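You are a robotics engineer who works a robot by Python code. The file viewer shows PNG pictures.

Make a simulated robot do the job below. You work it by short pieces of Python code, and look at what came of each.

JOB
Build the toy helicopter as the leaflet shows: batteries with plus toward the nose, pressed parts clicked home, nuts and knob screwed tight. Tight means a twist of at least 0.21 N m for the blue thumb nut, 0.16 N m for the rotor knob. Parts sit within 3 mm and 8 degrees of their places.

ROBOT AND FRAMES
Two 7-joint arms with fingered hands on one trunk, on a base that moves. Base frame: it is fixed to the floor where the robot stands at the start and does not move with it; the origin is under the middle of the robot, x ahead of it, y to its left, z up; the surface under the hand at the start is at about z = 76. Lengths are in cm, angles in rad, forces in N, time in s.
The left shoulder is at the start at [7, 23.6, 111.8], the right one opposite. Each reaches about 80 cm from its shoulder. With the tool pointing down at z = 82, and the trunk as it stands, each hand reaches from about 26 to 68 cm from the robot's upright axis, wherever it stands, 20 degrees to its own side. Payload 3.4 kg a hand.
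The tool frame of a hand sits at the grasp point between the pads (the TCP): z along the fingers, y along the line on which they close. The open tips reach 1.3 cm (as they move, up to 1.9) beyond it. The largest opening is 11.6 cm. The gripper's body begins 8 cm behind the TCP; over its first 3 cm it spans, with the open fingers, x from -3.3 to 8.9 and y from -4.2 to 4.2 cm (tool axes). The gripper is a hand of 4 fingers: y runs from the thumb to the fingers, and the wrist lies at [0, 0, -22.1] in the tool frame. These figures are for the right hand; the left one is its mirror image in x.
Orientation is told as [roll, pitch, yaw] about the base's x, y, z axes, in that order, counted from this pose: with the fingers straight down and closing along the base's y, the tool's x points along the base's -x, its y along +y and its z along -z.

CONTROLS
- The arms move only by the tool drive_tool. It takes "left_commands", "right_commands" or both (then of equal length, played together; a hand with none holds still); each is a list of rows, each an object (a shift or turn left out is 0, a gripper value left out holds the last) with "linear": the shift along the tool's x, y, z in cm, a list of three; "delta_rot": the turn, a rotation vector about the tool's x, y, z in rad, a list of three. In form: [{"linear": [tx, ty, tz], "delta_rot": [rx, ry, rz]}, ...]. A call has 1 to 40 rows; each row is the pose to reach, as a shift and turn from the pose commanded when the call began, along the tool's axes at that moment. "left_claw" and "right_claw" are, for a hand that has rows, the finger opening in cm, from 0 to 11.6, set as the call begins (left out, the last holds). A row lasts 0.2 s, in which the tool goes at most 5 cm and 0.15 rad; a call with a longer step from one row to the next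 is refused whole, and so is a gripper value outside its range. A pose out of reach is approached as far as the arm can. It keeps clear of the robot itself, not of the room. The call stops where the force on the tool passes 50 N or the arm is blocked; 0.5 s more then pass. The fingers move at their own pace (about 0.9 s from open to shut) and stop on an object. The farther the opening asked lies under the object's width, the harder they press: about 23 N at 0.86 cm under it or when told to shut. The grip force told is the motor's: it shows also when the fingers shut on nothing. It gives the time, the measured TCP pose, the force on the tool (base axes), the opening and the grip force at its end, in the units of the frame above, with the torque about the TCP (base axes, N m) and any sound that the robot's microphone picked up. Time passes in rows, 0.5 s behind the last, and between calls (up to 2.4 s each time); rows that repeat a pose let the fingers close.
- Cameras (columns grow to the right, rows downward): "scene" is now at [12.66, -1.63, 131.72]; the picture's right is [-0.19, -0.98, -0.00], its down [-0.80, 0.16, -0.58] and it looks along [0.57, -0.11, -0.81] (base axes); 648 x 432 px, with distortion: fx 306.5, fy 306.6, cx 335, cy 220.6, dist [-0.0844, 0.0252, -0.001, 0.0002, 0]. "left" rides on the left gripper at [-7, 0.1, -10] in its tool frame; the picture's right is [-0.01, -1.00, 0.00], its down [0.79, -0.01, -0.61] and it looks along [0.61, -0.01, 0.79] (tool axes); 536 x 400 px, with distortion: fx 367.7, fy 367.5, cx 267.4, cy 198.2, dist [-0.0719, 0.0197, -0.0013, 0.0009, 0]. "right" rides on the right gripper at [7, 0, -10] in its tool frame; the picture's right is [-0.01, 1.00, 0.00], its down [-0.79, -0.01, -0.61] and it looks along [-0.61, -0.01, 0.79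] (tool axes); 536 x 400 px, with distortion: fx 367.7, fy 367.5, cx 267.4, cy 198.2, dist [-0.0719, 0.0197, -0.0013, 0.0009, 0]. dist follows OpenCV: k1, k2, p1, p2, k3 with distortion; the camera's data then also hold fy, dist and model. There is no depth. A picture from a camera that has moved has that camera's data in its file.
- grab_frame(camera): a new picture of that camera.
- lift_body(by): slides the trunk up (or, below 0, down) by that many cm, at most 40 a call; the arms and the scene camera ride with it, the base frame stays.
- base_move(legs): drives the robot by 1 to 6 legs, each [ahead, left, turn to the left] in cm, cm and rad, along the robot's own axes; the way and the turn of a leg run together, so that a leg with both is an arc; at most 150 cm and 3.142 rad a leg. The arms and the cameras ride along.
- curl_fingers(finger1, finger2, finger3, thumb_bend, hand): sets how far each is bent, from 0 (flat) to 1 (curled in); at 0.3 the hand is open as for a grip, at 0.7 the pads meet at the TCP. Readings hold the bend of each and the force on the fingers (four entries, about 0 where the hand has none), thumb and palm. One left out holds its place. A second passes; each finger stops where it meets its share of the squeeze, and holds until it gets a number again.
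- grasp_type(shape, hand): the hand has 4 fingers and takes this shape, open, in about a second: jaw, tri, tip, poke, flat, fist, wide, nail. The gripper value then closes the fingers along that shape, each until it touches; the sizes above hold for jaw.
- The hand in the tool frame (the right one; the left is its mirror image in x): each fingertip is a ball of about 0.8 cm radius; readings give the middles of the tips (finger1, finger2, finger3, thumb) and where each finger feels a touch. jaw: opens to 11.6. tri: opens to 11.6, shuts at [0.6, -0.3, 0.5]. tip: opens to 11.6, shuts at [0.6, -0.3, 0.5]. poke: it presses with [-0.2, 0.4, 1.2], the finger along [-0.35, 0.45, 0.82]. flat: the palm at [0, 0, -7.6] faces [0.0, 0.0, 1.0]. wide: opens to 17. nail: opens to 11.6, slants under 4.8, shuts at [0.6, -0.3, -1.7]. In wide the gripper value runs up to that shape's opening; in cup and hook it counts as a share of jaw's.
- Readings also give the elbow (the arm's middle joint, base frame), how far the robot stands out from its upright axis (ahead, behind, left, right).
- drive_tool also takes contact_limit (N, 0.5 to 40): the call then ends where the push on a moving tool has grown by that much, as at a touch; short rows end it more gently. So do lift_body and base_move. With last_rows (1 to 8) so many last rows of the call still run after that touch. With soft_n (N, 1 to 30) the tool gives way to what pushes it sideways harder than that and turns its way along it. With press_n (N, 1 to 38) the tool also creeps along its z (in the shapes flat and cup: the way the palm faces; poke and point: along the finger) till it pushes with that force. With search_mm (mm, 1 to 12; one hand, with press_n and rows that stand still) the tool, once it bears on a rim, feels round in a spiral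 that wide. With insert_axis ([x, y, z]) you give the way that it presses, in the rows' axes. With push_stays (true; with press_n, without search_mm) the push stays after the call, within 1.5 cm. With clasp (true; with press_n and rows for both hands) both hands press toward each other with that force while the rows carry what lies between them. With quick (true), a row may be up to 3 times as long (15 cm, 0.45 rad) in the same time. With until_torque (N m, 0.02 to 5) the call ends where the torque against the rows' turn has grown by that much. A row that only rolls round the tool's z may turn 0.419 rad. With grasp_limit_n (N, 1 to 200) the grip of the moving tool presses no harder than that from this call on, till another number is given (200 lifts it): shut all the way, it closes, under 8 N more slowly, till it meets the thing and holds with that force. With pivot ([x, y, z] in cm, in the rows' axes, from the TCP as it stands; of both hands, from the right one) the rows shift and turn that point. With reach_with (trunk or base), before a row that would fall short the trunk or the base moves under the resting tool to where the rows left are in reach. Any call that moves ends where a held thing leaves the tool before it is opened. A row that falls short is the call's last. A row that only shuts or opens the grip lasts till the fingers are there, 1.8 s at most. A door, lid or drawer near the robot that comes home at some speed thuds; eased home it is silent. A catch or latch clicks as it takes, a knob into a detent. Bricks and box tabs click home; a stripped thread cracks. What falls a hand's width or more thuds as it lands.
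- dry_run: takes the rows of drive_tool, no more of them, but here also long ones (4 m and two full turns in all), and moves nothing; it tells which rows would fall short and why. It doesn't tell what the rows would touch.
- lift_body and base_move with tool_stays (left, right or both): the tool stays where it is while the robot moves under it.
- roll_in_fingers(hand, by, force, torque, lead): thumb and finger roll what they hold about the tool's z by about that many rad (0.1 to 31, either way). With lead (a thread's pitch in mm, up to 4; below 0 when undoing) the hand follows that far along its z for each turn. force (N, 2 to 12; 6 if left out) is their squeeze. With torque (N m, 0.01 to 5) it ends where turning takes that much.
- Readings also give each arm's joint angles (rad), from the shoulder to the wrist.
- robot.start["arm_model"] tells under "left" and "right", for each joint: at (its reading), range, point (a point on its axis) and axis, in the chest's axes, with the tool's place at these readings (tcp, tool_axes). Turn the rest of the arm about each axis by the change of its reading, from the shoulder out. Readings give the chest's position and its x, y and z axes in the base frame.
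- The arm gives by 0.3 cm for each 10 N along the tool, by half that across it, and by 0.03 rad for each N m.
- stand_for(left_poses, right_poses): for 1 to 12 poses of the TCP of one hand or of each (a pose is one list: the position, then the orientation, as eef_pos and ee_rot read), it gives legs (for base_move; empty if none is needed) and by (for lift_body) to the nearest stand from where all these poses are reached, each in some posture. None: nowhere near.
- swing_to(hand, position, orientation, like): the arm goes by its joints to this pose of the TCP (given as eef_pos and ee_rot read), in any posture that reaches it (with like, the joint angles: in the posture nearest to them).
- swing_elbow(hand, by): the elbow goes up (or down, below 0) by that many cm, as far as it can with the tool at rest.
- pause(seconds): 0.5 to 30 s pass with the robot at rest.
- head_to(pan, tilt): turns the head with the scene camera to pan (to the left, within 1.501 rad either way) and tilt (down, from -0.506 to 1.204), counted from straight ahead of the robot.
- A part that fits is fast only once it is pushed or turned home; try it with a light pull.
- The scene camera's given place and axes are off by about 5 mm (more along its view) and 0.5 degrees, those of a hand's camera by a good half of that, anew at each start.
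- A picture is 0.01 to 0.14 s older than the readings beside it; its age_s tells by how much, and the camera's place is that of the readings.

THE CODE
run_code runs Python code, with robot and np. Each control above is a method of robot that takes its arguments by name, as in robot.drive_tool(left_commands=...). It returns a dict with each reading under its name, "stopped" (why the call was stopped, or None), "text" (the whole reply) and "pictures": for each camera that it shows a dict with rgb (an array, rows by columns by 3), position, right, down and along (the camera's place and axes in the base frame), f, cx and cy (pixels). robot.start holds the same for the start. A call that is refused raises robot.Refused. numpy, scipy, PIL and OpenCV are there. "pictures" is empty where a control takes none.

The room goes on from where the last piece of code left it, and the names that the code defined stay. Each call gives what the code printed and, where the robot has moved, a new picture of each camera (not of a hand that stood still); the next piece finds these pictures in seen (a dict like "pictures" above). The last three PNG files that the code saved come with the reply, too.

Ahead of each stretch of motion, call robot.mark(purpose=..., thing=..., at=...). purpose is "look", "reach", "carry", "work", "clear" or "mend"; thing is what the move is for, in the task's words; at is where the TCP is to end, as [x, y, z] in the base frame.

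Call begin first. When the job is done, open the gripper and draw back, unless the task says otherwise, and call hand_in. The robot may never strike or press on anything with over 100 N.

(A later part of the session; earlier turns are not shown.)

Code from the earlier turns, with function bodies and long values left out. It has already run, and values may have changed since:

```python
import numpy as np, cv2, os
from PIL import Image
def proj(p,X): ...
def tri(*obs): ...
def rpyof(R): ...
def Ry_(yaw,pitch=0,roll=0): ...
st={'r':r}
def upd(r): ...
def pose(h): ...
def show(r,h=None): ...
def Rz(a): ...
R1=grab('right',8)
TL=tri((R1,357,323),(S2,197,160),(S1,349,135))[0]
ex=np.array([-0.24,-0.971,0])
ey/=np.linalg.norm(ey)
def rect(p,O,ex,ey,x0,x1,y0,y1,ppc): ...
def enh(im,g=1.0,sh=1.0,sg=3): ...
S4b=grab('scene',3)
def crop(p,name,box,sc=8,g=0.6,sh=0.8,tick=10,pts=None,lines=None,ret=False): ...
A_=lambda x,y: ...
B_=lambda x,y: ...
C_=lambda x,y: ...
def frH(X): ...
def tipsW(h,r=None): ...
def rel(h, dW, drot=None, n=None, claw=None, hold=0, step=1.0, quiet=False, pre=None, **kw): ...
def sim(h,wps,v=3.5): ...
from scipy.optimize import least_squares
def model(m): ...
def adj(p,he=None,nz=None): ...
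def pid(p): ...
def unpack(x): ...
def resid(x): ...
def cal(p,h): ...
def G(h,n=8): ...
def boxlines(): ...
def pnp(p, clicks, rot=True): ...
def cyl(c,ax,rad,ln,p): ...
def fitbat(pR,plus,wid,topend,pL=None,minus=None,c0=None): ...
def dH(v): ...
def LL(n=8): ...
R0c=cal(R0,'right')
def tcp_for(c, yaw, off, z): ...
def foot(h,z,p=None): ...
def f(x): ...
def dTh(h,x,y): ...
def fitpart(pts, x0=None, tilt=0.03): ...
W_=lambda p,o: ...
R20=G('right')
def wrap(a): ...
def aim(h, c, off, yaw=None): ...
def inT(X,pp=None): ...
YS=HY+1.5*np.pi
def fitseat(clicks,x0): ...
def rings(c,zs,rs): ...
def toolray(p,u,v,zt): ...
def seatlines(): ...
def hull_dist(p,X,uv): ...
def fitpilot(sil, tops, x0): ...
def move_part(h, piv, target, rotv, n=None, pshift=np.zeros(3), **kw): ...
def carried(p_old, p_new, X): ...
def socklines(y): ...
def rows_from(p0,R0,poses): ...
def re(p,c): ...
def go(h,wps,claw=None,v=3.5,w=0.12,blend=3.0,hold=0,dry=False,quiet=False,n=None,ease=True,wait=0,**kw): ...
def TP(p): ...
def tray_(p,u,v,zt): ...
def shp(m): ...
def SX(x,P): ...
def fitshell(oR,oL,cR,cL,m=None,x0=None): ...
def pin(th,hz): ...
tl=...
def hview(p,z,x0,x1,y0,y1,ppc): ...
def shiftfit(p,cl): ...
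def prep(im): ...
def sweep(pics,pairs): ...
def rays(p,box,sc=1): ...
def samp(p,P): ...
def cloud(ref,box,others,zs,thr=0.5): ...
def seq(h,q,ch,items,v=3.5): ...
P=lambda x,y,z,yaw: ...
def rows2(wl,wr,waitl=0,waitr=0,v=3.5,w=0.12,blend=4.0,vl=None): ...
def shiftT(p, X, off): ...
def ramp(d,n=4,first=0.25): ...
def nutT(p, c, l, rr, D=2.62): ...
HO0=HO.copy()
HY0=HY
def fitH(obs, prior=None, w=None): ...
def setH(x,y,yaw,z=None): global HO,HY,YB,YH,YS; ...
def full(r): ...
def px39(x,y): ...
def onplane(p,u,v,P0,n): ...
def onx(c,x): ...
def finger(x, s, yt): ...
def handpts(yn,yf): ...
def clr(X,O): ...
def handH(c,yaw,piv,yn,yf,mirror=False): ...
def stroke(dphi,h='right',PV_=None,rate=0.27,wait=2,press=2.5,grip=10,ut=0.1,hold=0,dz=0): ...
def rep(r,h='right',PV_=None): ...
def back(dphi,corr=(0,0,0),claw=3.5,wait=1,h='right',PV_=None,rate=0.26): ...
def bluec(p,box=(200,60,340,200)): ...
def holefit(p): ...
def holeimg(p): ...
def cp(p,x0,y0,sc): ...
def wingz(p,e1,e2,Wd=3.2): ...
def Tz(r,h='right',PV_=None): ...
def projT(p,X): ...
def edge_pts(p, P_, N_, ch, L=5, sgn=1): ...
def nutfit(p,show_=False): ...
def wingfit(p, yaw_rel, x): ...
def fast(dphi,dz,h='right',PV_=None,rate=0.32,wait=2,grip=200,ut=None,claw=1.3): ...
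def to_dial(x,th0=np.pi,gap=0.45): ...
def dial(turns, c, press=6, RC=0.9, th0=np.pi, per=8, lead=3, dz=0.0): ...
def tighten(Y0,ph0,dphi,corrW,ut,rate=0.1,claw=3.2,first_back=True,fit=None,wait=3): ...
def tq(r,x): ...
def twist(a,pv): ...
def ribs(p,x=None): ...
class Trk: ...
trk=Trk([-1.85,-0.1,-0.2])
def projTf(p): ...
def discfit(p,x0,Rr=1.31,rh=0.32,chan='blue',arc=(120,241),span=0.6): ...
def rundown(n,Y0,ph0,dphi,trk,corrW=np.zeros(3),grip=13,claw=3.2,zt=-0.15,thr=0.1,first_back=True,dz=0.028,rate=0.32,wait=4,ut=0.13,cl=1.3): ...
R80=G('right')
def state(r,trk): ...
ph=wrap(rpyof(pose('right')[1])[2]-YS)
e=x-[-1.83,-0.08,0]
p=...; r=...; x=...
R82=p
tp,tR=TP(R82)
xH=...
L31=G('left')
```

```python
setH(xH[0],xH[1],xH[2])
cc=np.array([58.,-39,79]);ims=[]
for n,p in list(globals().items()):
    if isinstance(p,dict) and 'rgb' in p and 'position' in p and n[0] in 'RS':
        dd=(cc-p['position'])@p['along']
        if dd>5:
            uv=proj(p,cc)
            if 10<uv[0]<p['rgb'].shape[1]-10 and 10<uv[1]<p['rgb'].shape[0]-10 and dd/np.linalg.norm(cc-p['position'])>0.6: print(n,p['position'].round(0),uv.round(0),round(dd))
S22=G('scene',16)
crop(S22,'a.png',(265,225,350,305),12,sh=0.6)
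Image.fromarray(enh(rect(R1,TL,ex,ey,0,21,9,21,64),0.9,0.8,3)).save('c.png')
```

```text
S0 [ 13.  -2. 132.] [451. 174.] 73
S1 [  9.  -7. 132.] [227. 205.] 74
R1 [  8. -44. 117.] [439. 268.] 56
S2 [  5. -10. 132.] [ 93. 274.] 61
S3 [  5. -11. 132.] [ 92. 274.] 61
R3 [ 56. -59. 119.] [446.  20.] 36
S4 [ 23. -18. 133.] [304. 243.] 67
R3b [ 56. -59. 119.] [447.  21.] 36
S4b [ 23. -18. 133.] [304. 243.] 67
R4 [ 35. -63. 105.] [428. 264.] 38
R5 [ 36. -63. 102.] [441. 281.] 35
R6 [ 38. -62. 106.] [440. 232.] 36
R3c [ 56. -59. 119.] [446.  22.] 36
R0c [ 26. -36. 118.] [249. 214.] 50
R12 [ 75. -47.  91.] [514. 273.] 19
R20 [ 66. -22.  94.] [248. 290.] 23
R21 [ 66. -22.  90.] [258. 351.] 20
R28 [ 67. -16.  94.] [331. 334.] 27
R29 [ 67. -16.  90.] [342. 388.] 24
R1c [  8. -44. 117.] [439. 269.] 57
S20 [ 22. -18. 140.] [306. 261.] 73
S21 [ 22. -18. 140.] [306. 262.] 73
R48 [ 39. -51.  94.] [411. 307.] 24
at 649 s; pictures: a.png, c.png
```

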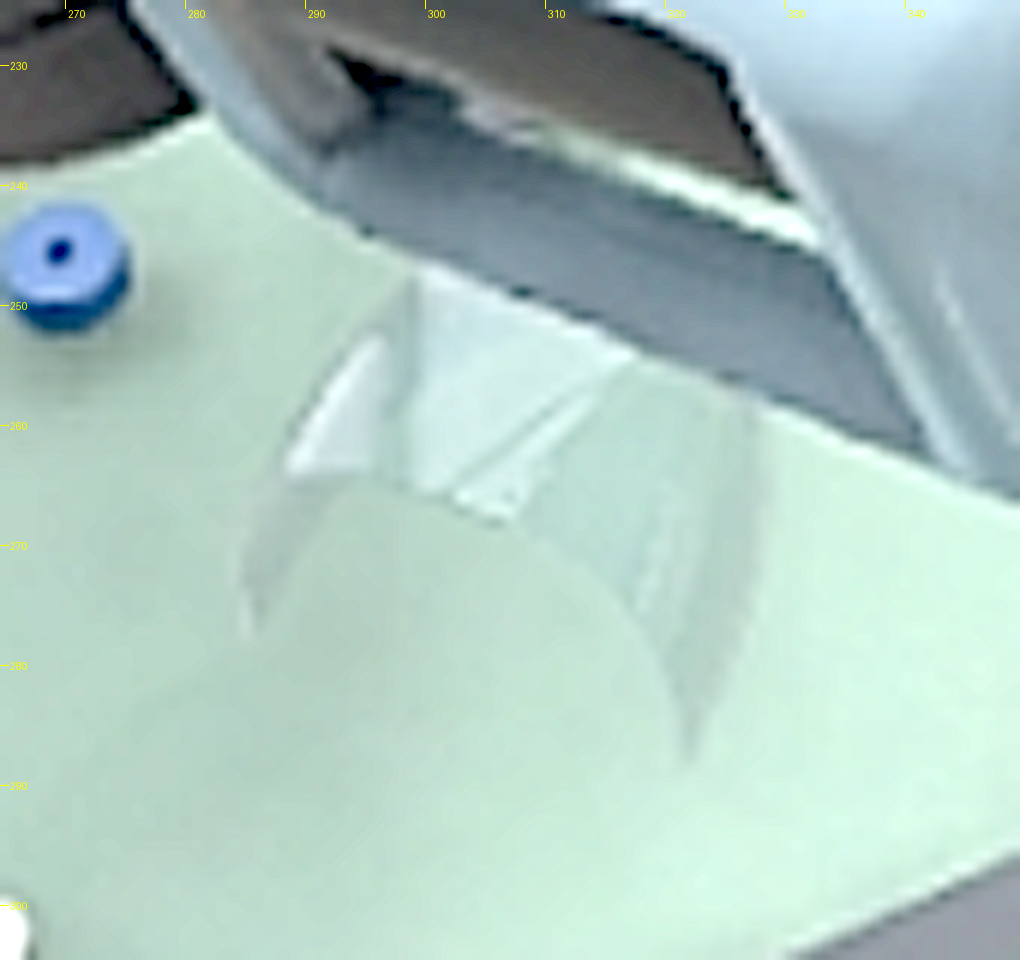

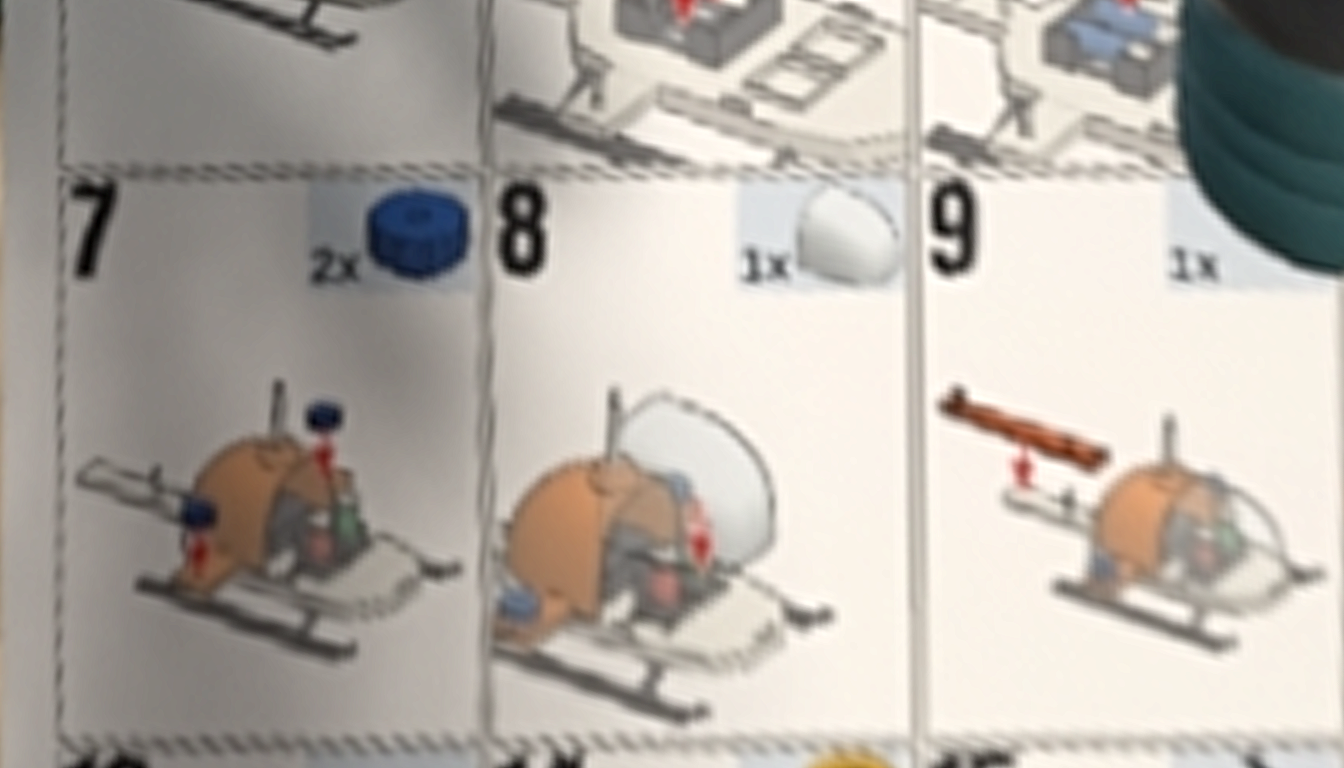

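```python
pr,Rr=pose('right')
robot.mark(purpose='clear',thing='second blue thumb nut',at=list(map(float,pr+[1,-2,8])))
r=go('right',[(pr+[0,0,3],Rr),(pr+[1.5,-2,8],Ry_(2.1))],claw=3.5,wait=3,v=3)
R83=G('right')
crop(R20,'a.png',(130,200,400,400),4.5,sh=0.6,g=0.8)
crop(R0c,'b.png',(190,160,310,280),8,sh=0.6,g=0.8)
crop(S4b,'c.png',(262,205,350,290),11,sh=0.6,g=0.8)
```

```text
right pos [53.9, -2.19, 89.34] rot [-0.005, -0.002, 2.096] F [-0.1, -1.3, -0.1] T [-0.03, 0.02, 0.04] w 3.54 gf 0.0
  t 652.2 stopped: None ["right joints allow a turn about the tool's z of: [1.92, -4.014]"]
at 652 s; pictures: scene, right, a.png, b.png, c.png
```

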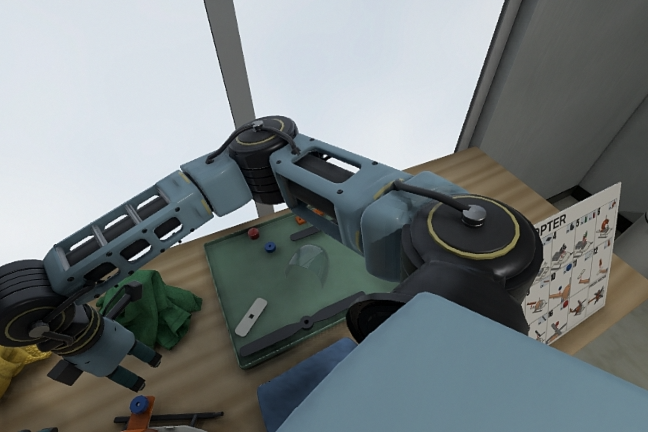

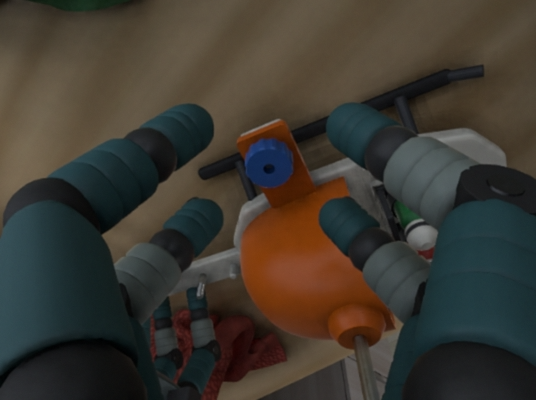

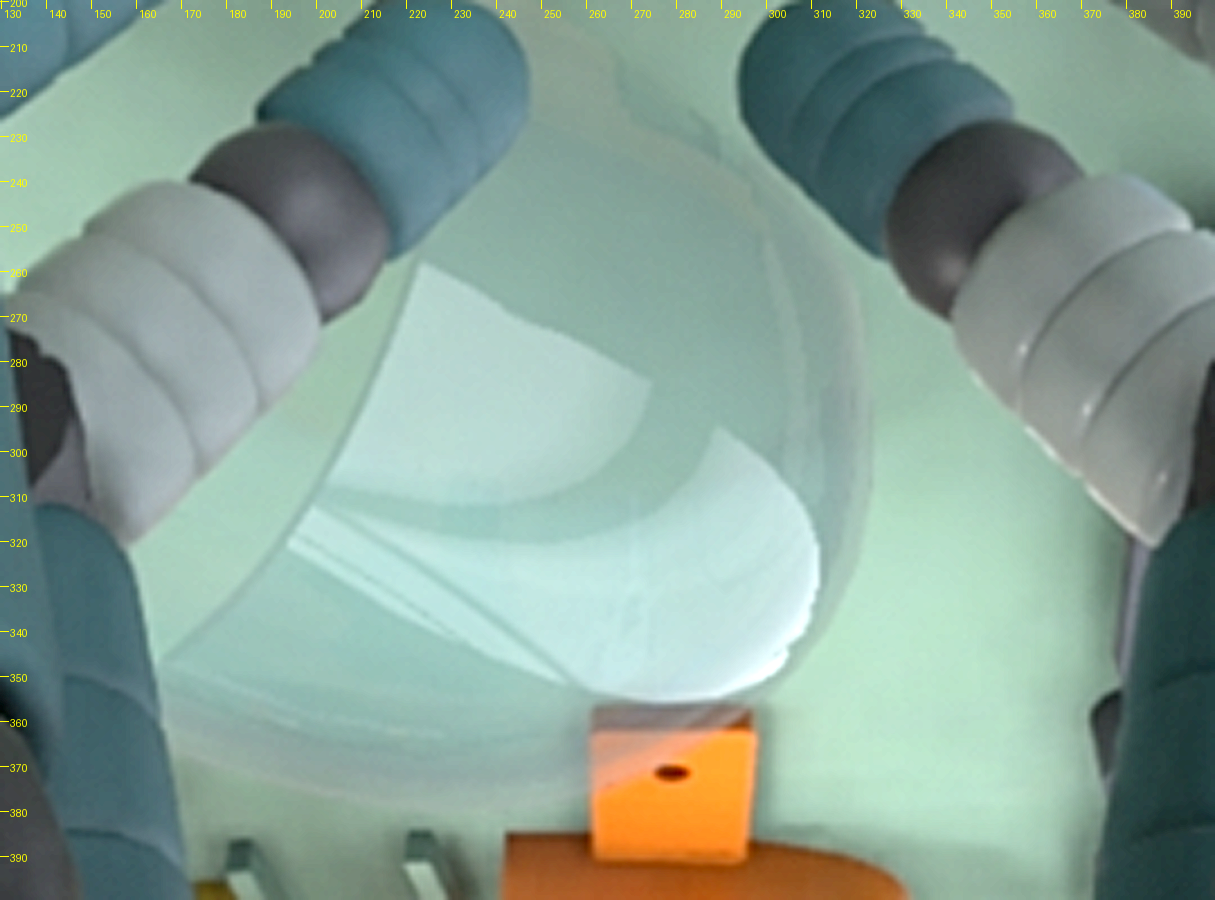

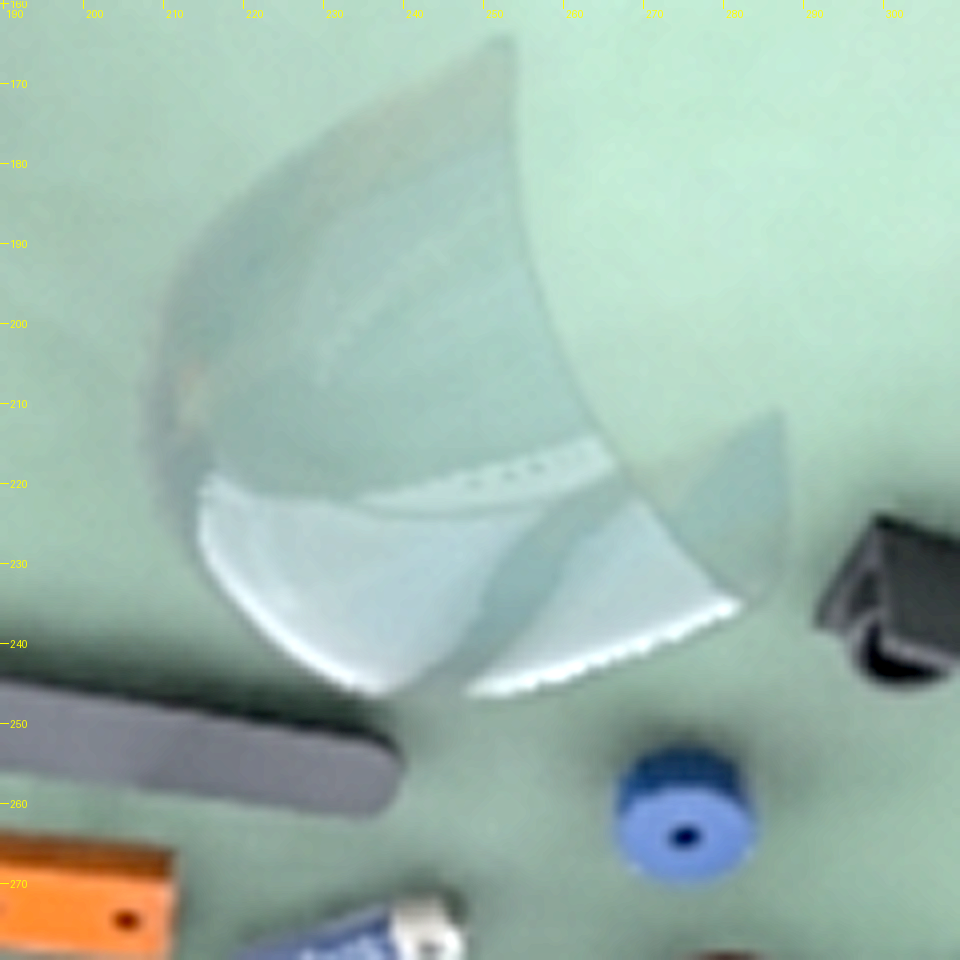

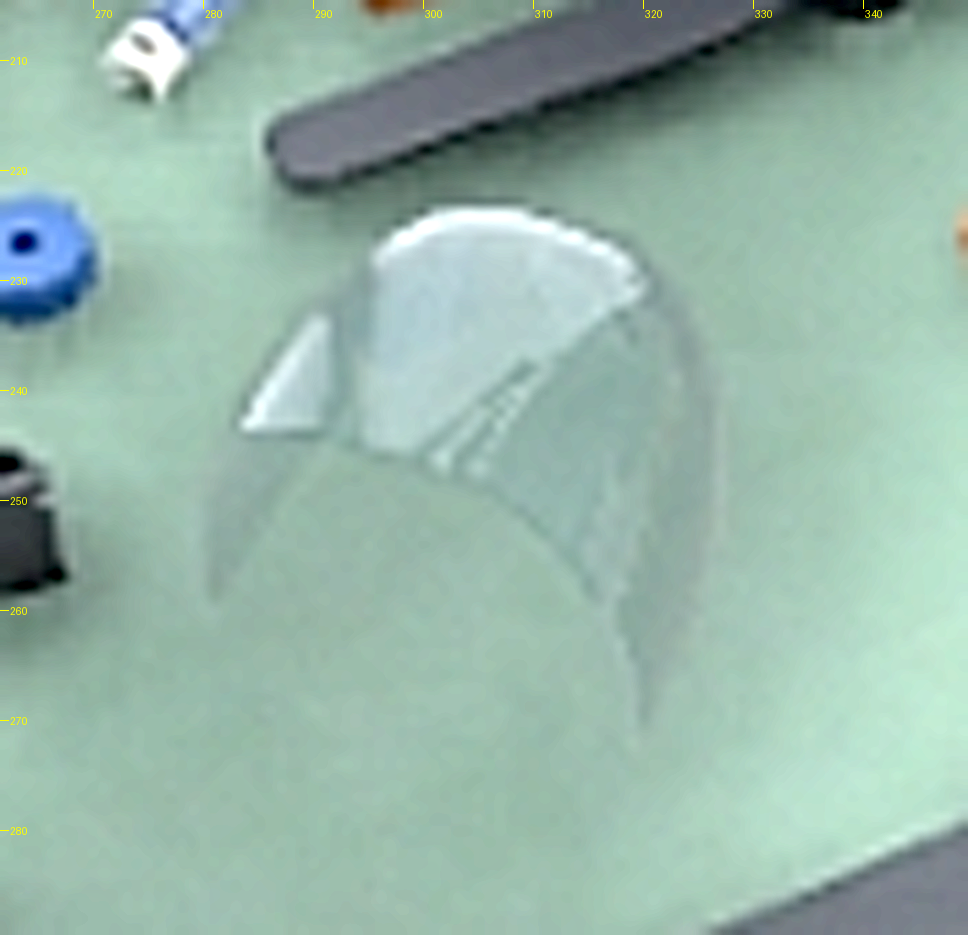

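View /workdir/runs/start0/a.png

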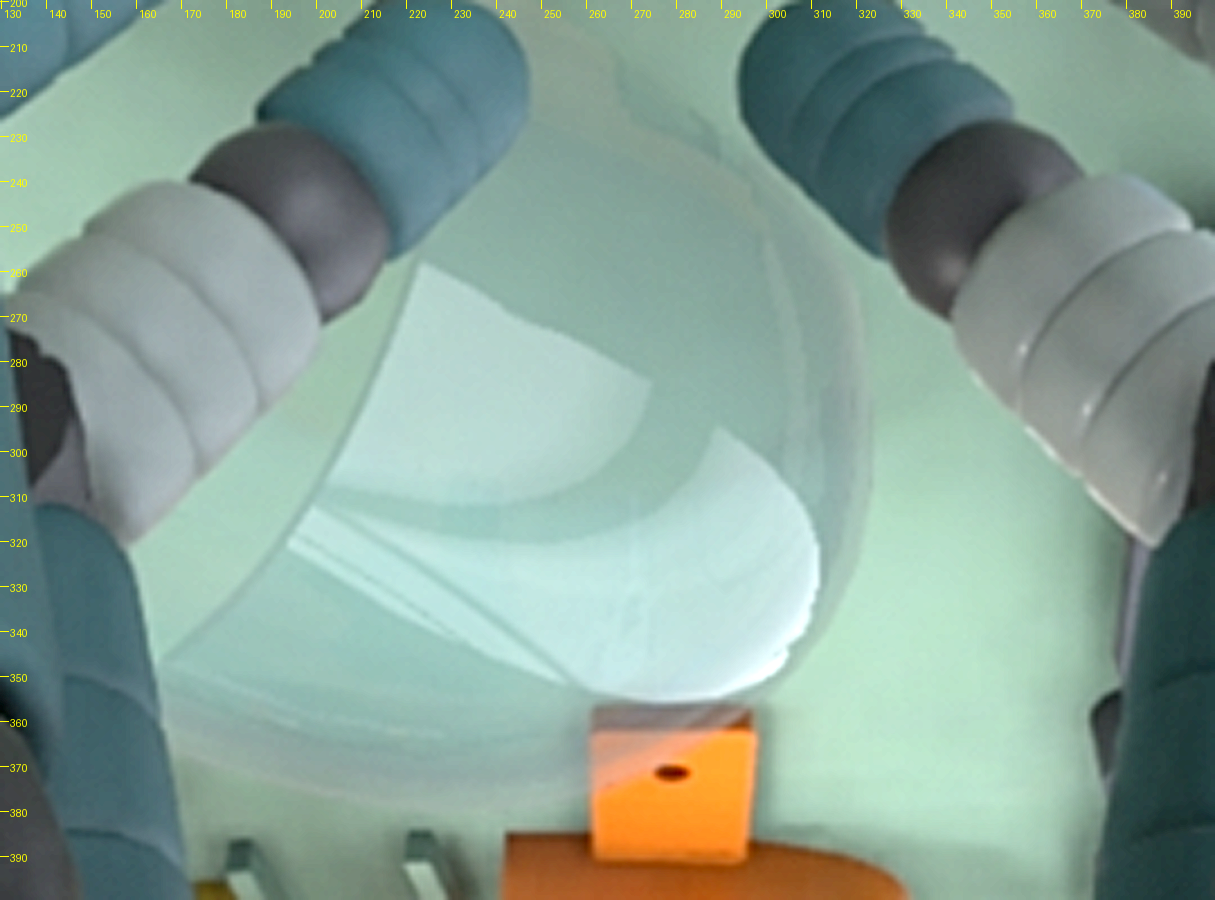

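View /workdir/runs/start0/b.png

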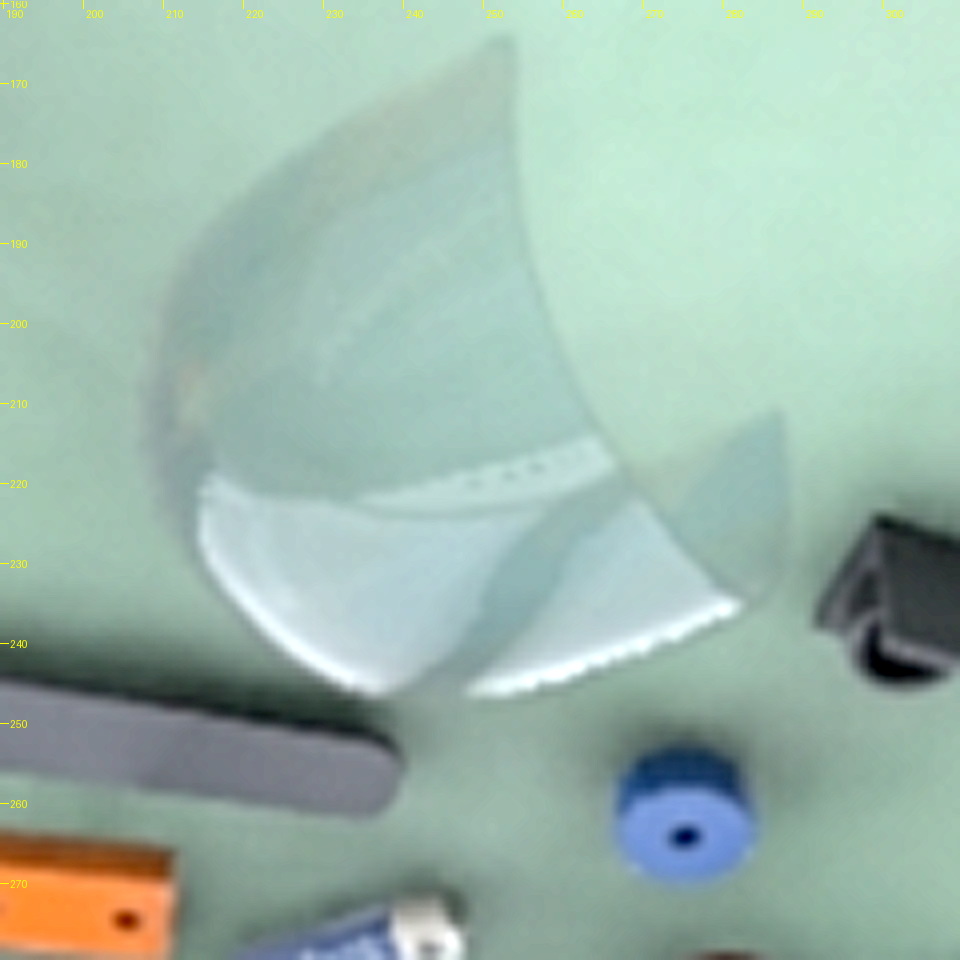

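View /workdir/runs/start0/c.png

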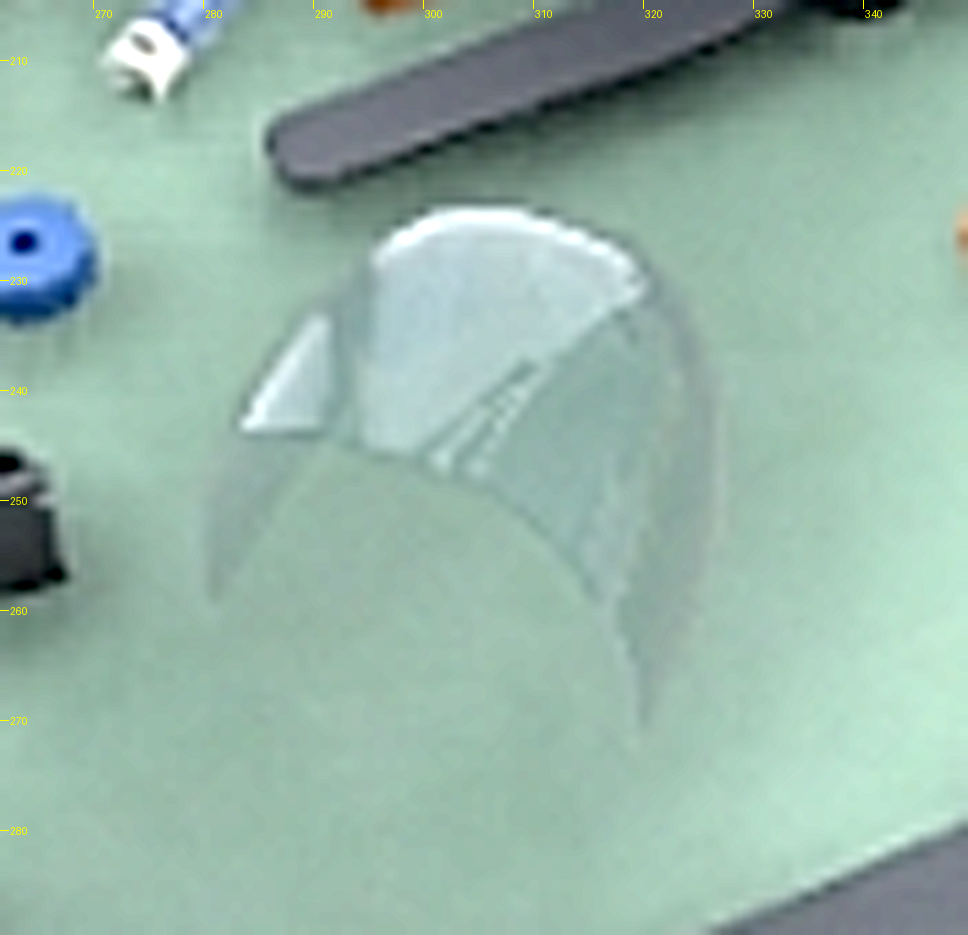

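```python
import inspect
pa=A_(0,0)[0];pb=B_(0,0)[0];pc=C_(0,0)[0]
print(tri(B_(510,35),C_(645,735)),tri(B_(780,410),C_(213,600)))
arch=[B_(*a) for a in [(515,120),(522,220),(545,310),(590,410),(640,500),(700,570),(790,500)]]+[C_(*a) for a in [(420,455),(500,490),(570,545),(610,610),(635,680)]]+[A_(*a) for a in [(420,260),(385,370),(340,460),(290,540),(230,610)]]
base=[B_(*a) for a in [(440,70),(350,120),(280,165),(210,230),(165,310)]]+[C_(*a) for a in [(690,660),(715,560)]]
def canX(x,X): return np.asarray(X)@Rz(x[2]).T+[x[0],x[1],76.55]
tt=np.linspace(0,np.pi,400)
def canlines(a,b,h):
    return np.c_[0*tt,b*np.cos(tt),h*np.sin(tt)],np.c_[a*np.sin(tt),b*np.cos(tt),0*tt]
def f(x):
    A,B=canlines(*x[3:6]);res=[]
    for L,cl in ((A,arch),(B,base)):
        for p,u,v in cl:
            res.append(np.linalg.norm(proj(p,canX(x,L))-[u,v],axis=1).min())
    for X,cl in (((0,-x[4],0),B_(510,35)),((0,-x[4],0),C_(645,735)),((0,x[4],0),B_(780,410)),((0,x[4],0),C_(213,600))):
        res+=list(proj(cl[0],canX(x,X))-cl[1:])
    return np.array(res)
s_=least_squares(f,[56,-35.7,-1.02,9.5,4.7,7.2],diff_step=1e-3);print(s_.x,s_.fun.round(1));CAN=s_.x
def canwire(x,n=5):
    a,b,h=x[3:6];A,B=canlines(a,b,h);L=[A,B,np.c_[a*np.cos(tt/2),0*tt,h*np.sin(tt/2)]]
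    return L
L=[canX(CAN,l) for l in canwire(CAN)]
crop(pa,'a.png',(130,200,400,400),4.5,lines=L);crop(pb,'b.png',(190,160,310,280),8,lines=L);crop(pc,'c.png',(262,205,350,290),11,lines=L)
```

```text
(array([ 51.656, -38.298,  76.098]), [0.16, 0.16]) (array([ 59.903, -33.651,  75.801]), [0.17, 0.17])
[ 55.495 -36.008  -1.052  10.606   4.719   7.434] [ 0.3  1.2  1.5  0.9  0.8  1.3  0.9  1.9  0.9  0.1  0.5  0.9  0.8  1.2  1.   0.4  1.6  0.7  0.2  0.9  0.9  0.9  1.   0.5 -0.2 -1.1  0.6 -1.2  0.6  0.5  0.2
 -1.8]
at 652 s; pictures: a.png, b.png, c.png
```

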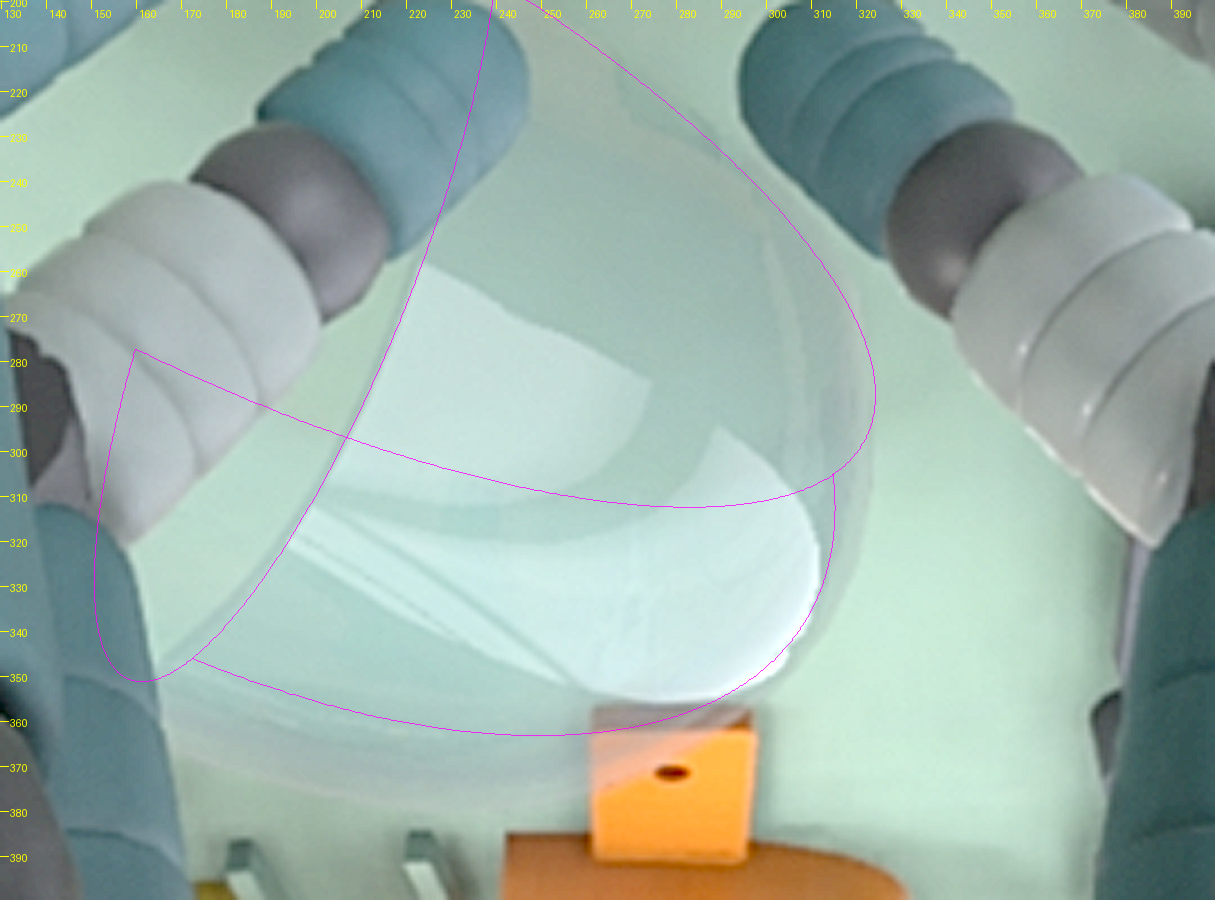

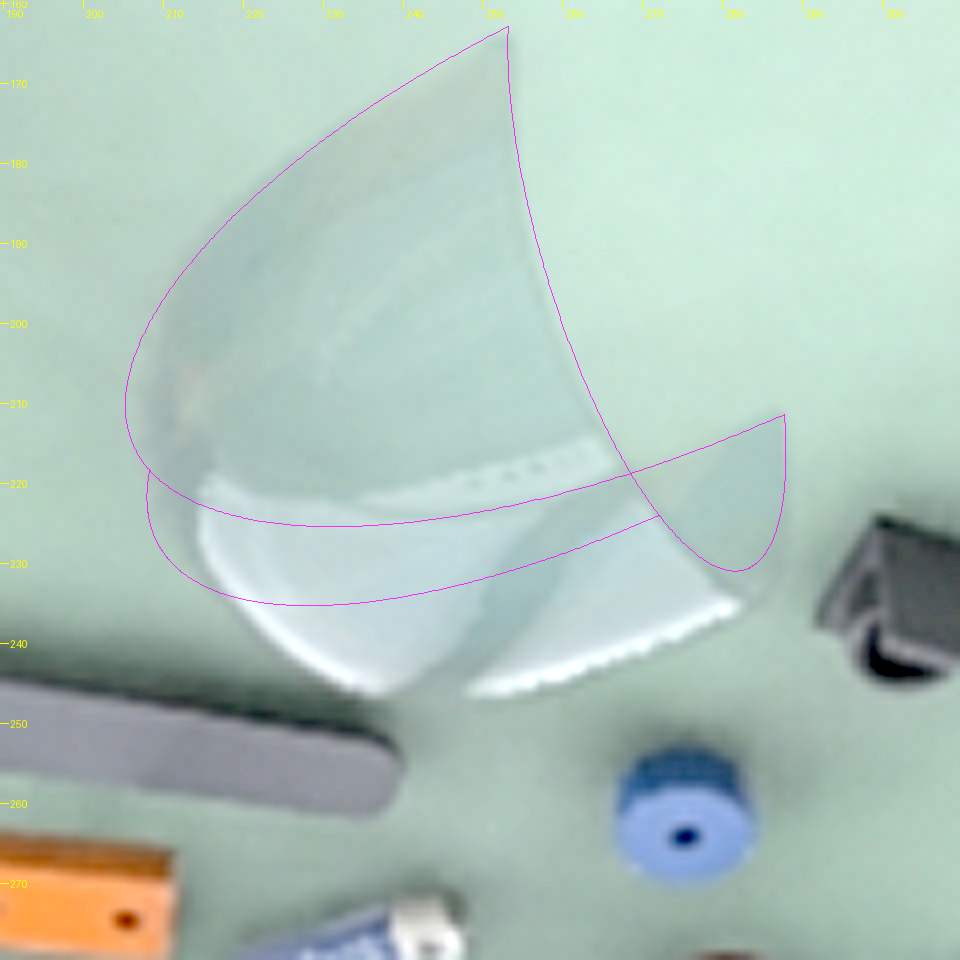

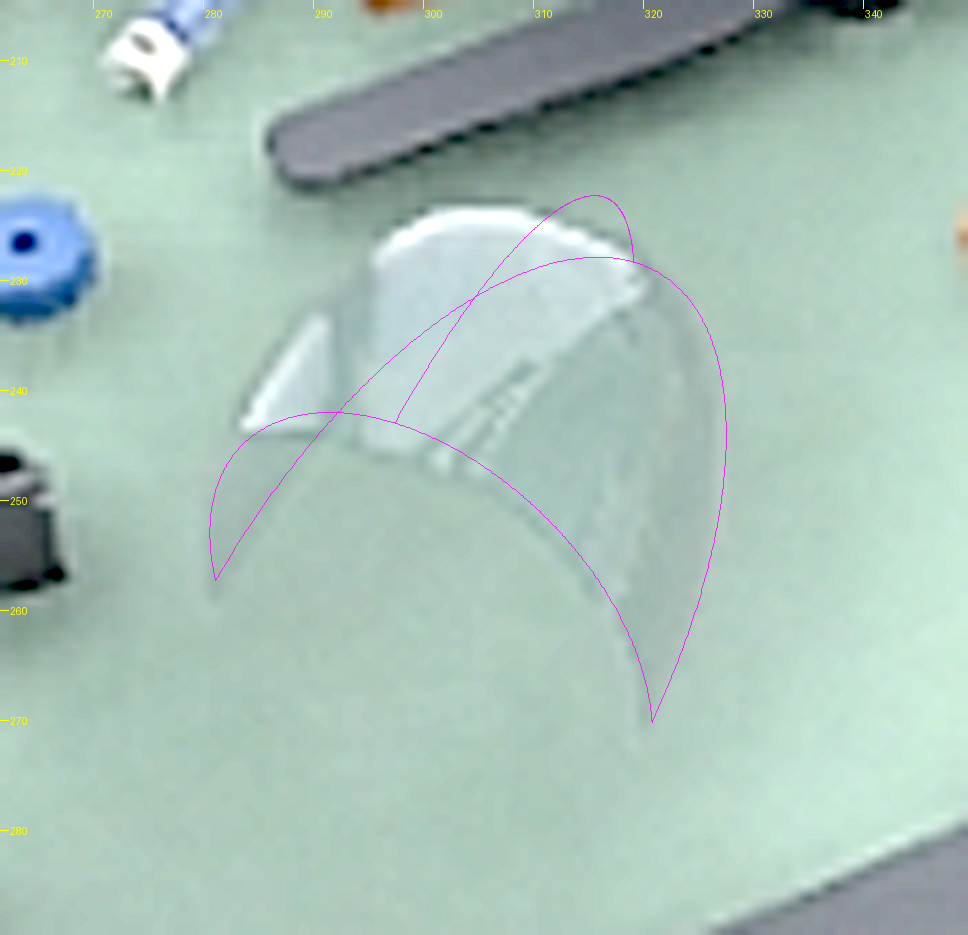

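```python
from scipy.spatial import ConvexHull
sil=[B_(*a) for a in [(440,70),(350,120),(280,165),(210,230),(165,310),(143,400),(150,480),(230,600),(300,665),(385,695),(470,696),(600,660),(700,620)]]+[C_(*a) for a in [(690,660),(715,560),(722,430),(690,330),(600,245),(480,208),(400,228),(310,300),(235,410)]]+[A_(*a) for a in [(200,730),(300,778),(430,802),(560,797),(690,750),(800,660),(862,520),(868,360)]]
def spts(x,nu=60,nv=30):
    a,b,h,n1,n2=x[3:8];u=np.linspace(0,np.pi,nu)[:,None];v=np.linspace(0,np.pi/2,nv)[None]
    sp=lambda c,n:np.sign(c)*np.abs(c)**(2/n)
    r=sp(np.cos(v),n2)
    return np.stack([a*sp(np.sin(u),n1)*r,b*sp(np.cos(u),n1)*r,h*sp(np.sin(v),n2)+0*u],-1)
def canwire(x):
    S=spts(x,121,60);return [np.r_[S[0],S[-1][::-1]],S[:,0],S[60]]
def pdist(L,q):
    a=L[:-1];d=L[1:]-a;t=np.clip(((q-a)*d).sum(1)/((d*d).sum(1)+1e-12),0,1);return np.linalg.norm(a+t[:,None]*d-q,axis=1).min()
def hullres(p,X,cl):
    H=ConvexHull(proj(p,X)).equations;return [(H[:,:2]@np.array(c[1:])+H[:,2]).max() for c in cl]
def f(x):
    A=canwire(x)[0];res=[];S=canX(x,spts(x).reshape(-1,3))
    for k,p in enumerate((pa,pb,pc)):
        q=adj(p,None,np.r_[0,0,0,x[8+3*k:11+3*k]])
        res+=hullres(q,S,[c for c in sil if c[0] is p]);L=proj(q,canX(x,A))
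        res+=[pdist(L,np.array(c[1:])) for c in arch if c[0] is p]
        for X,cl in (((0,-x[4],0),B_(510,35)),((0,-x[4],0),C_(645,735)),((0,x[4],0),B_(780,410)),((0,x[4],0),C_(213,600))):
            if cl[0] is p: res+=list(proj(q,canX(x,X))-cl[1:])
    return np.r_[res,x[8:]/0.002]
s_=least_squares(f,[55.5,-36,-1.05,9.6,4.7,7.2,2.5,2.5]+[0]*9);print(s_.x,s_.fun.round(1));CAN=s_.x[:8]
L=[canX(CAN,l) for l in canwire(CAN)]
crop(pa,'a.png',(130,200,400,400),4.5,lines=L);crop(pb,'b.png',(190,160,310,280),8,lines=L)
def canw(xx,z,x=None):
    a,b,h,n1,n2=(CAN if x is None else x)[3:8];r=(1-(z/h)**n2)**(1/n2);return b*(r**n1-(xx/a)**n1)**(1/n1)
for z in (1.2,1.6,2,2.5,3):print(z,[round(canw(xx,z),2) for xx in (0,0.7,1,2,3,4,4.5,5,6)])
```

```text
[ 55.426 -35.902  -1.037   9.372   4.546   7.378   2.877   2.907   0.001   0.001  -0.001   0.001   0.001   0.001  -0.003  -0.003  -0.001] [-2.7  0.9  0.8  0.8  1.4  0.2 -0.7  0.7  0.6  0.2  0.3  0.3  0.2  0.2  0.4  0.5  0.1 -0.7  0.2  0.1 -0.7 -0.1  0.2  0.3 -0.3 -0.5  0.7  0.2  0.1  0.   1.2
  1.   0.1  0.2 -0.1  0.5 -0.6  1.4  0.5 -0.2 -1.6 -2.3 -1.1 -0.5  0.3  0.3  0.1  0.1  0.1  0.3  0.1 -0.5  0.3  0.2  0.6  0.7  0.3 -0.3  0.6  0.3  0.7 -1.7
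 -1.6 -0.5]
1.2 [np.float64(4.54), np.float64(4.54), np.float64(4.54), np.float64(4.52), np.float64(4.48), np.float64(4.4), np.float64(4.34), np.float64(4.26), np.float64(4.05)]
1.6 [np.float64(4.53), np.float64(4.53), np.float64(4.52), np.float64(4.51), np.float64(4.47), np.float64(4.39), np.float64(4.33), np.float64(4.25), np.float64(4.04)]
2 [np.float64(4.51), np.float64(4.51), np.float64(4.51), np.float64(4.49), np.float64(4.45), np.float64(4.37), np.float64(4.31), np.float64(4.23), np.float64(4.02)]
2.5 [np.float64(4.48), np.float64(4.48), np.float64(4.48), np.float64(4.46), np.float64(4.42), np.float64(4.33), np.float64(4.27), np.float64(4.19), np.float64(3.98)]
3 [np.float64(4.43), np.float64(4.43), np.float64(4.43), np.float64(4.41), np.float64(4.37), np.float64(4.28), np.float64(4.22), np.float64(4.14), np.float64(3.91)]
at 652 s; pictures: a.png, b.png
```

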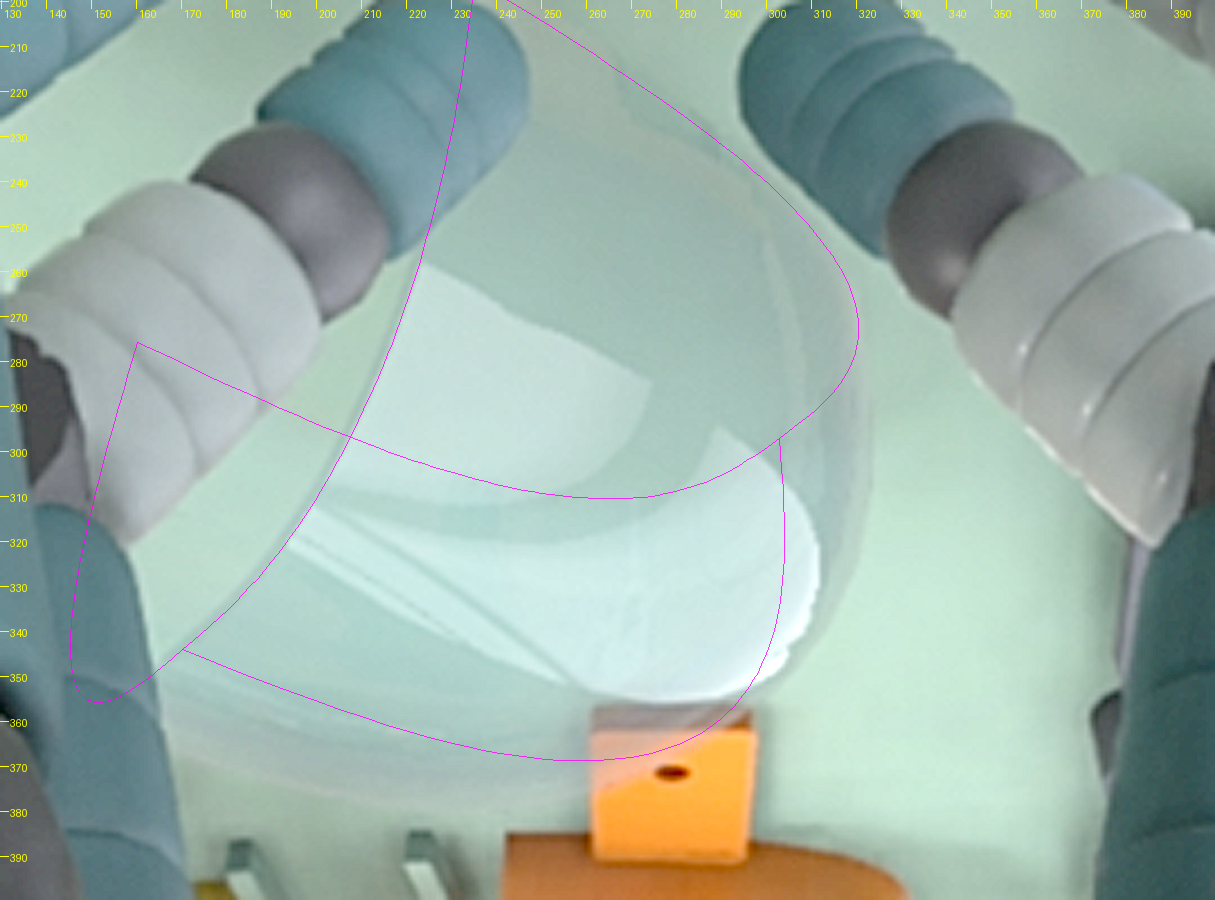

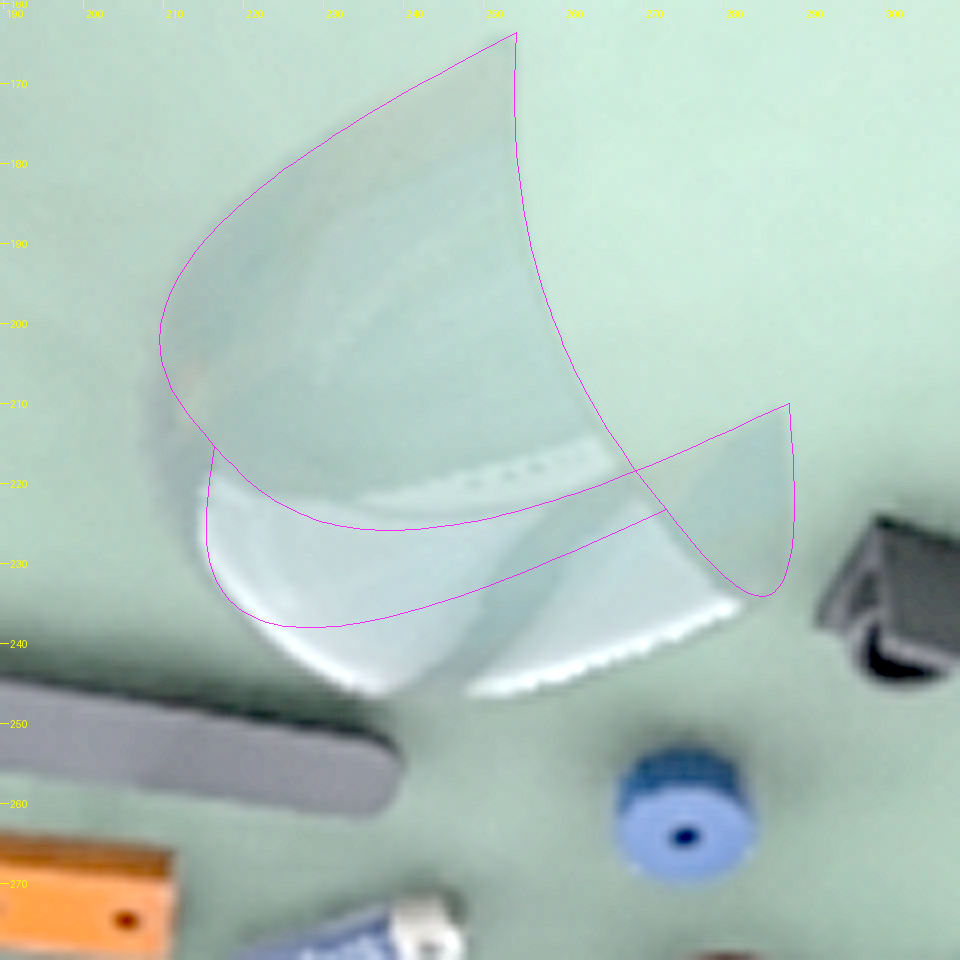

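```python
cc=canX(CAN,[2.85,0,0]);yc=CAN[2]+np.pi;print(cc,yc)
wps=[P(55.5,-14,92,2.1),P(cc[0],cc[1],89.0,yc)]
sim('right',wps)
robot.mark(purpose='reach',thing='clear canopy',at=[float(cc[0]),float(cc[1]),79.5])
r=go('right',wps,claw=11.6,blend=8)
r=upd(robot.grasp_type(shape='jaw',hand='right'));show(r,'right');print(r['right_fingertips'])
R80=G('right');L=[canX(CAN,l) for l in canwire(CAN)]
crop(R80,'a.png',(130,180,410,400),4.5,lines=L)
```

```text
[ 56.876 -38.356  76.55 ] 2.104522125006726
  maxerr 0.0 minmargin 0.31 leaf 16.6 min elbow z 115.1 end [ 1.373  1.645 -1.663  2.176 -1.726  1.323  0.37 ] [ 36.505 -59.629 119.013]
right pos [56.87, -38.35, 89.03] rot [0.003, 0.003, 2.105] F [0.6, -0.5, 0.1] T [0.02, -0.01, -0.02] w 11.5 gf 0.2
  t 655.4 stopped: None ["right joints allow a turn about the tool's z of: [2.618, -3.316]"]
right pos [56.82, -38.37, 89.06] rot [0.003, 0.005, 2.105] F [-0.2, -0.6, 0.5] T [0.01, 0.02, -0.01] w 11.5 gf 0.1
  t 656.3 stopped: None []
[[1.83, 6.56, 0.42], [-1.91, 6.61, 0.51], [-1.94, -6.55, 0.45], [1.92, -6.57, 0.49]]
at 656 s; pictures: scene, right, a.png
```

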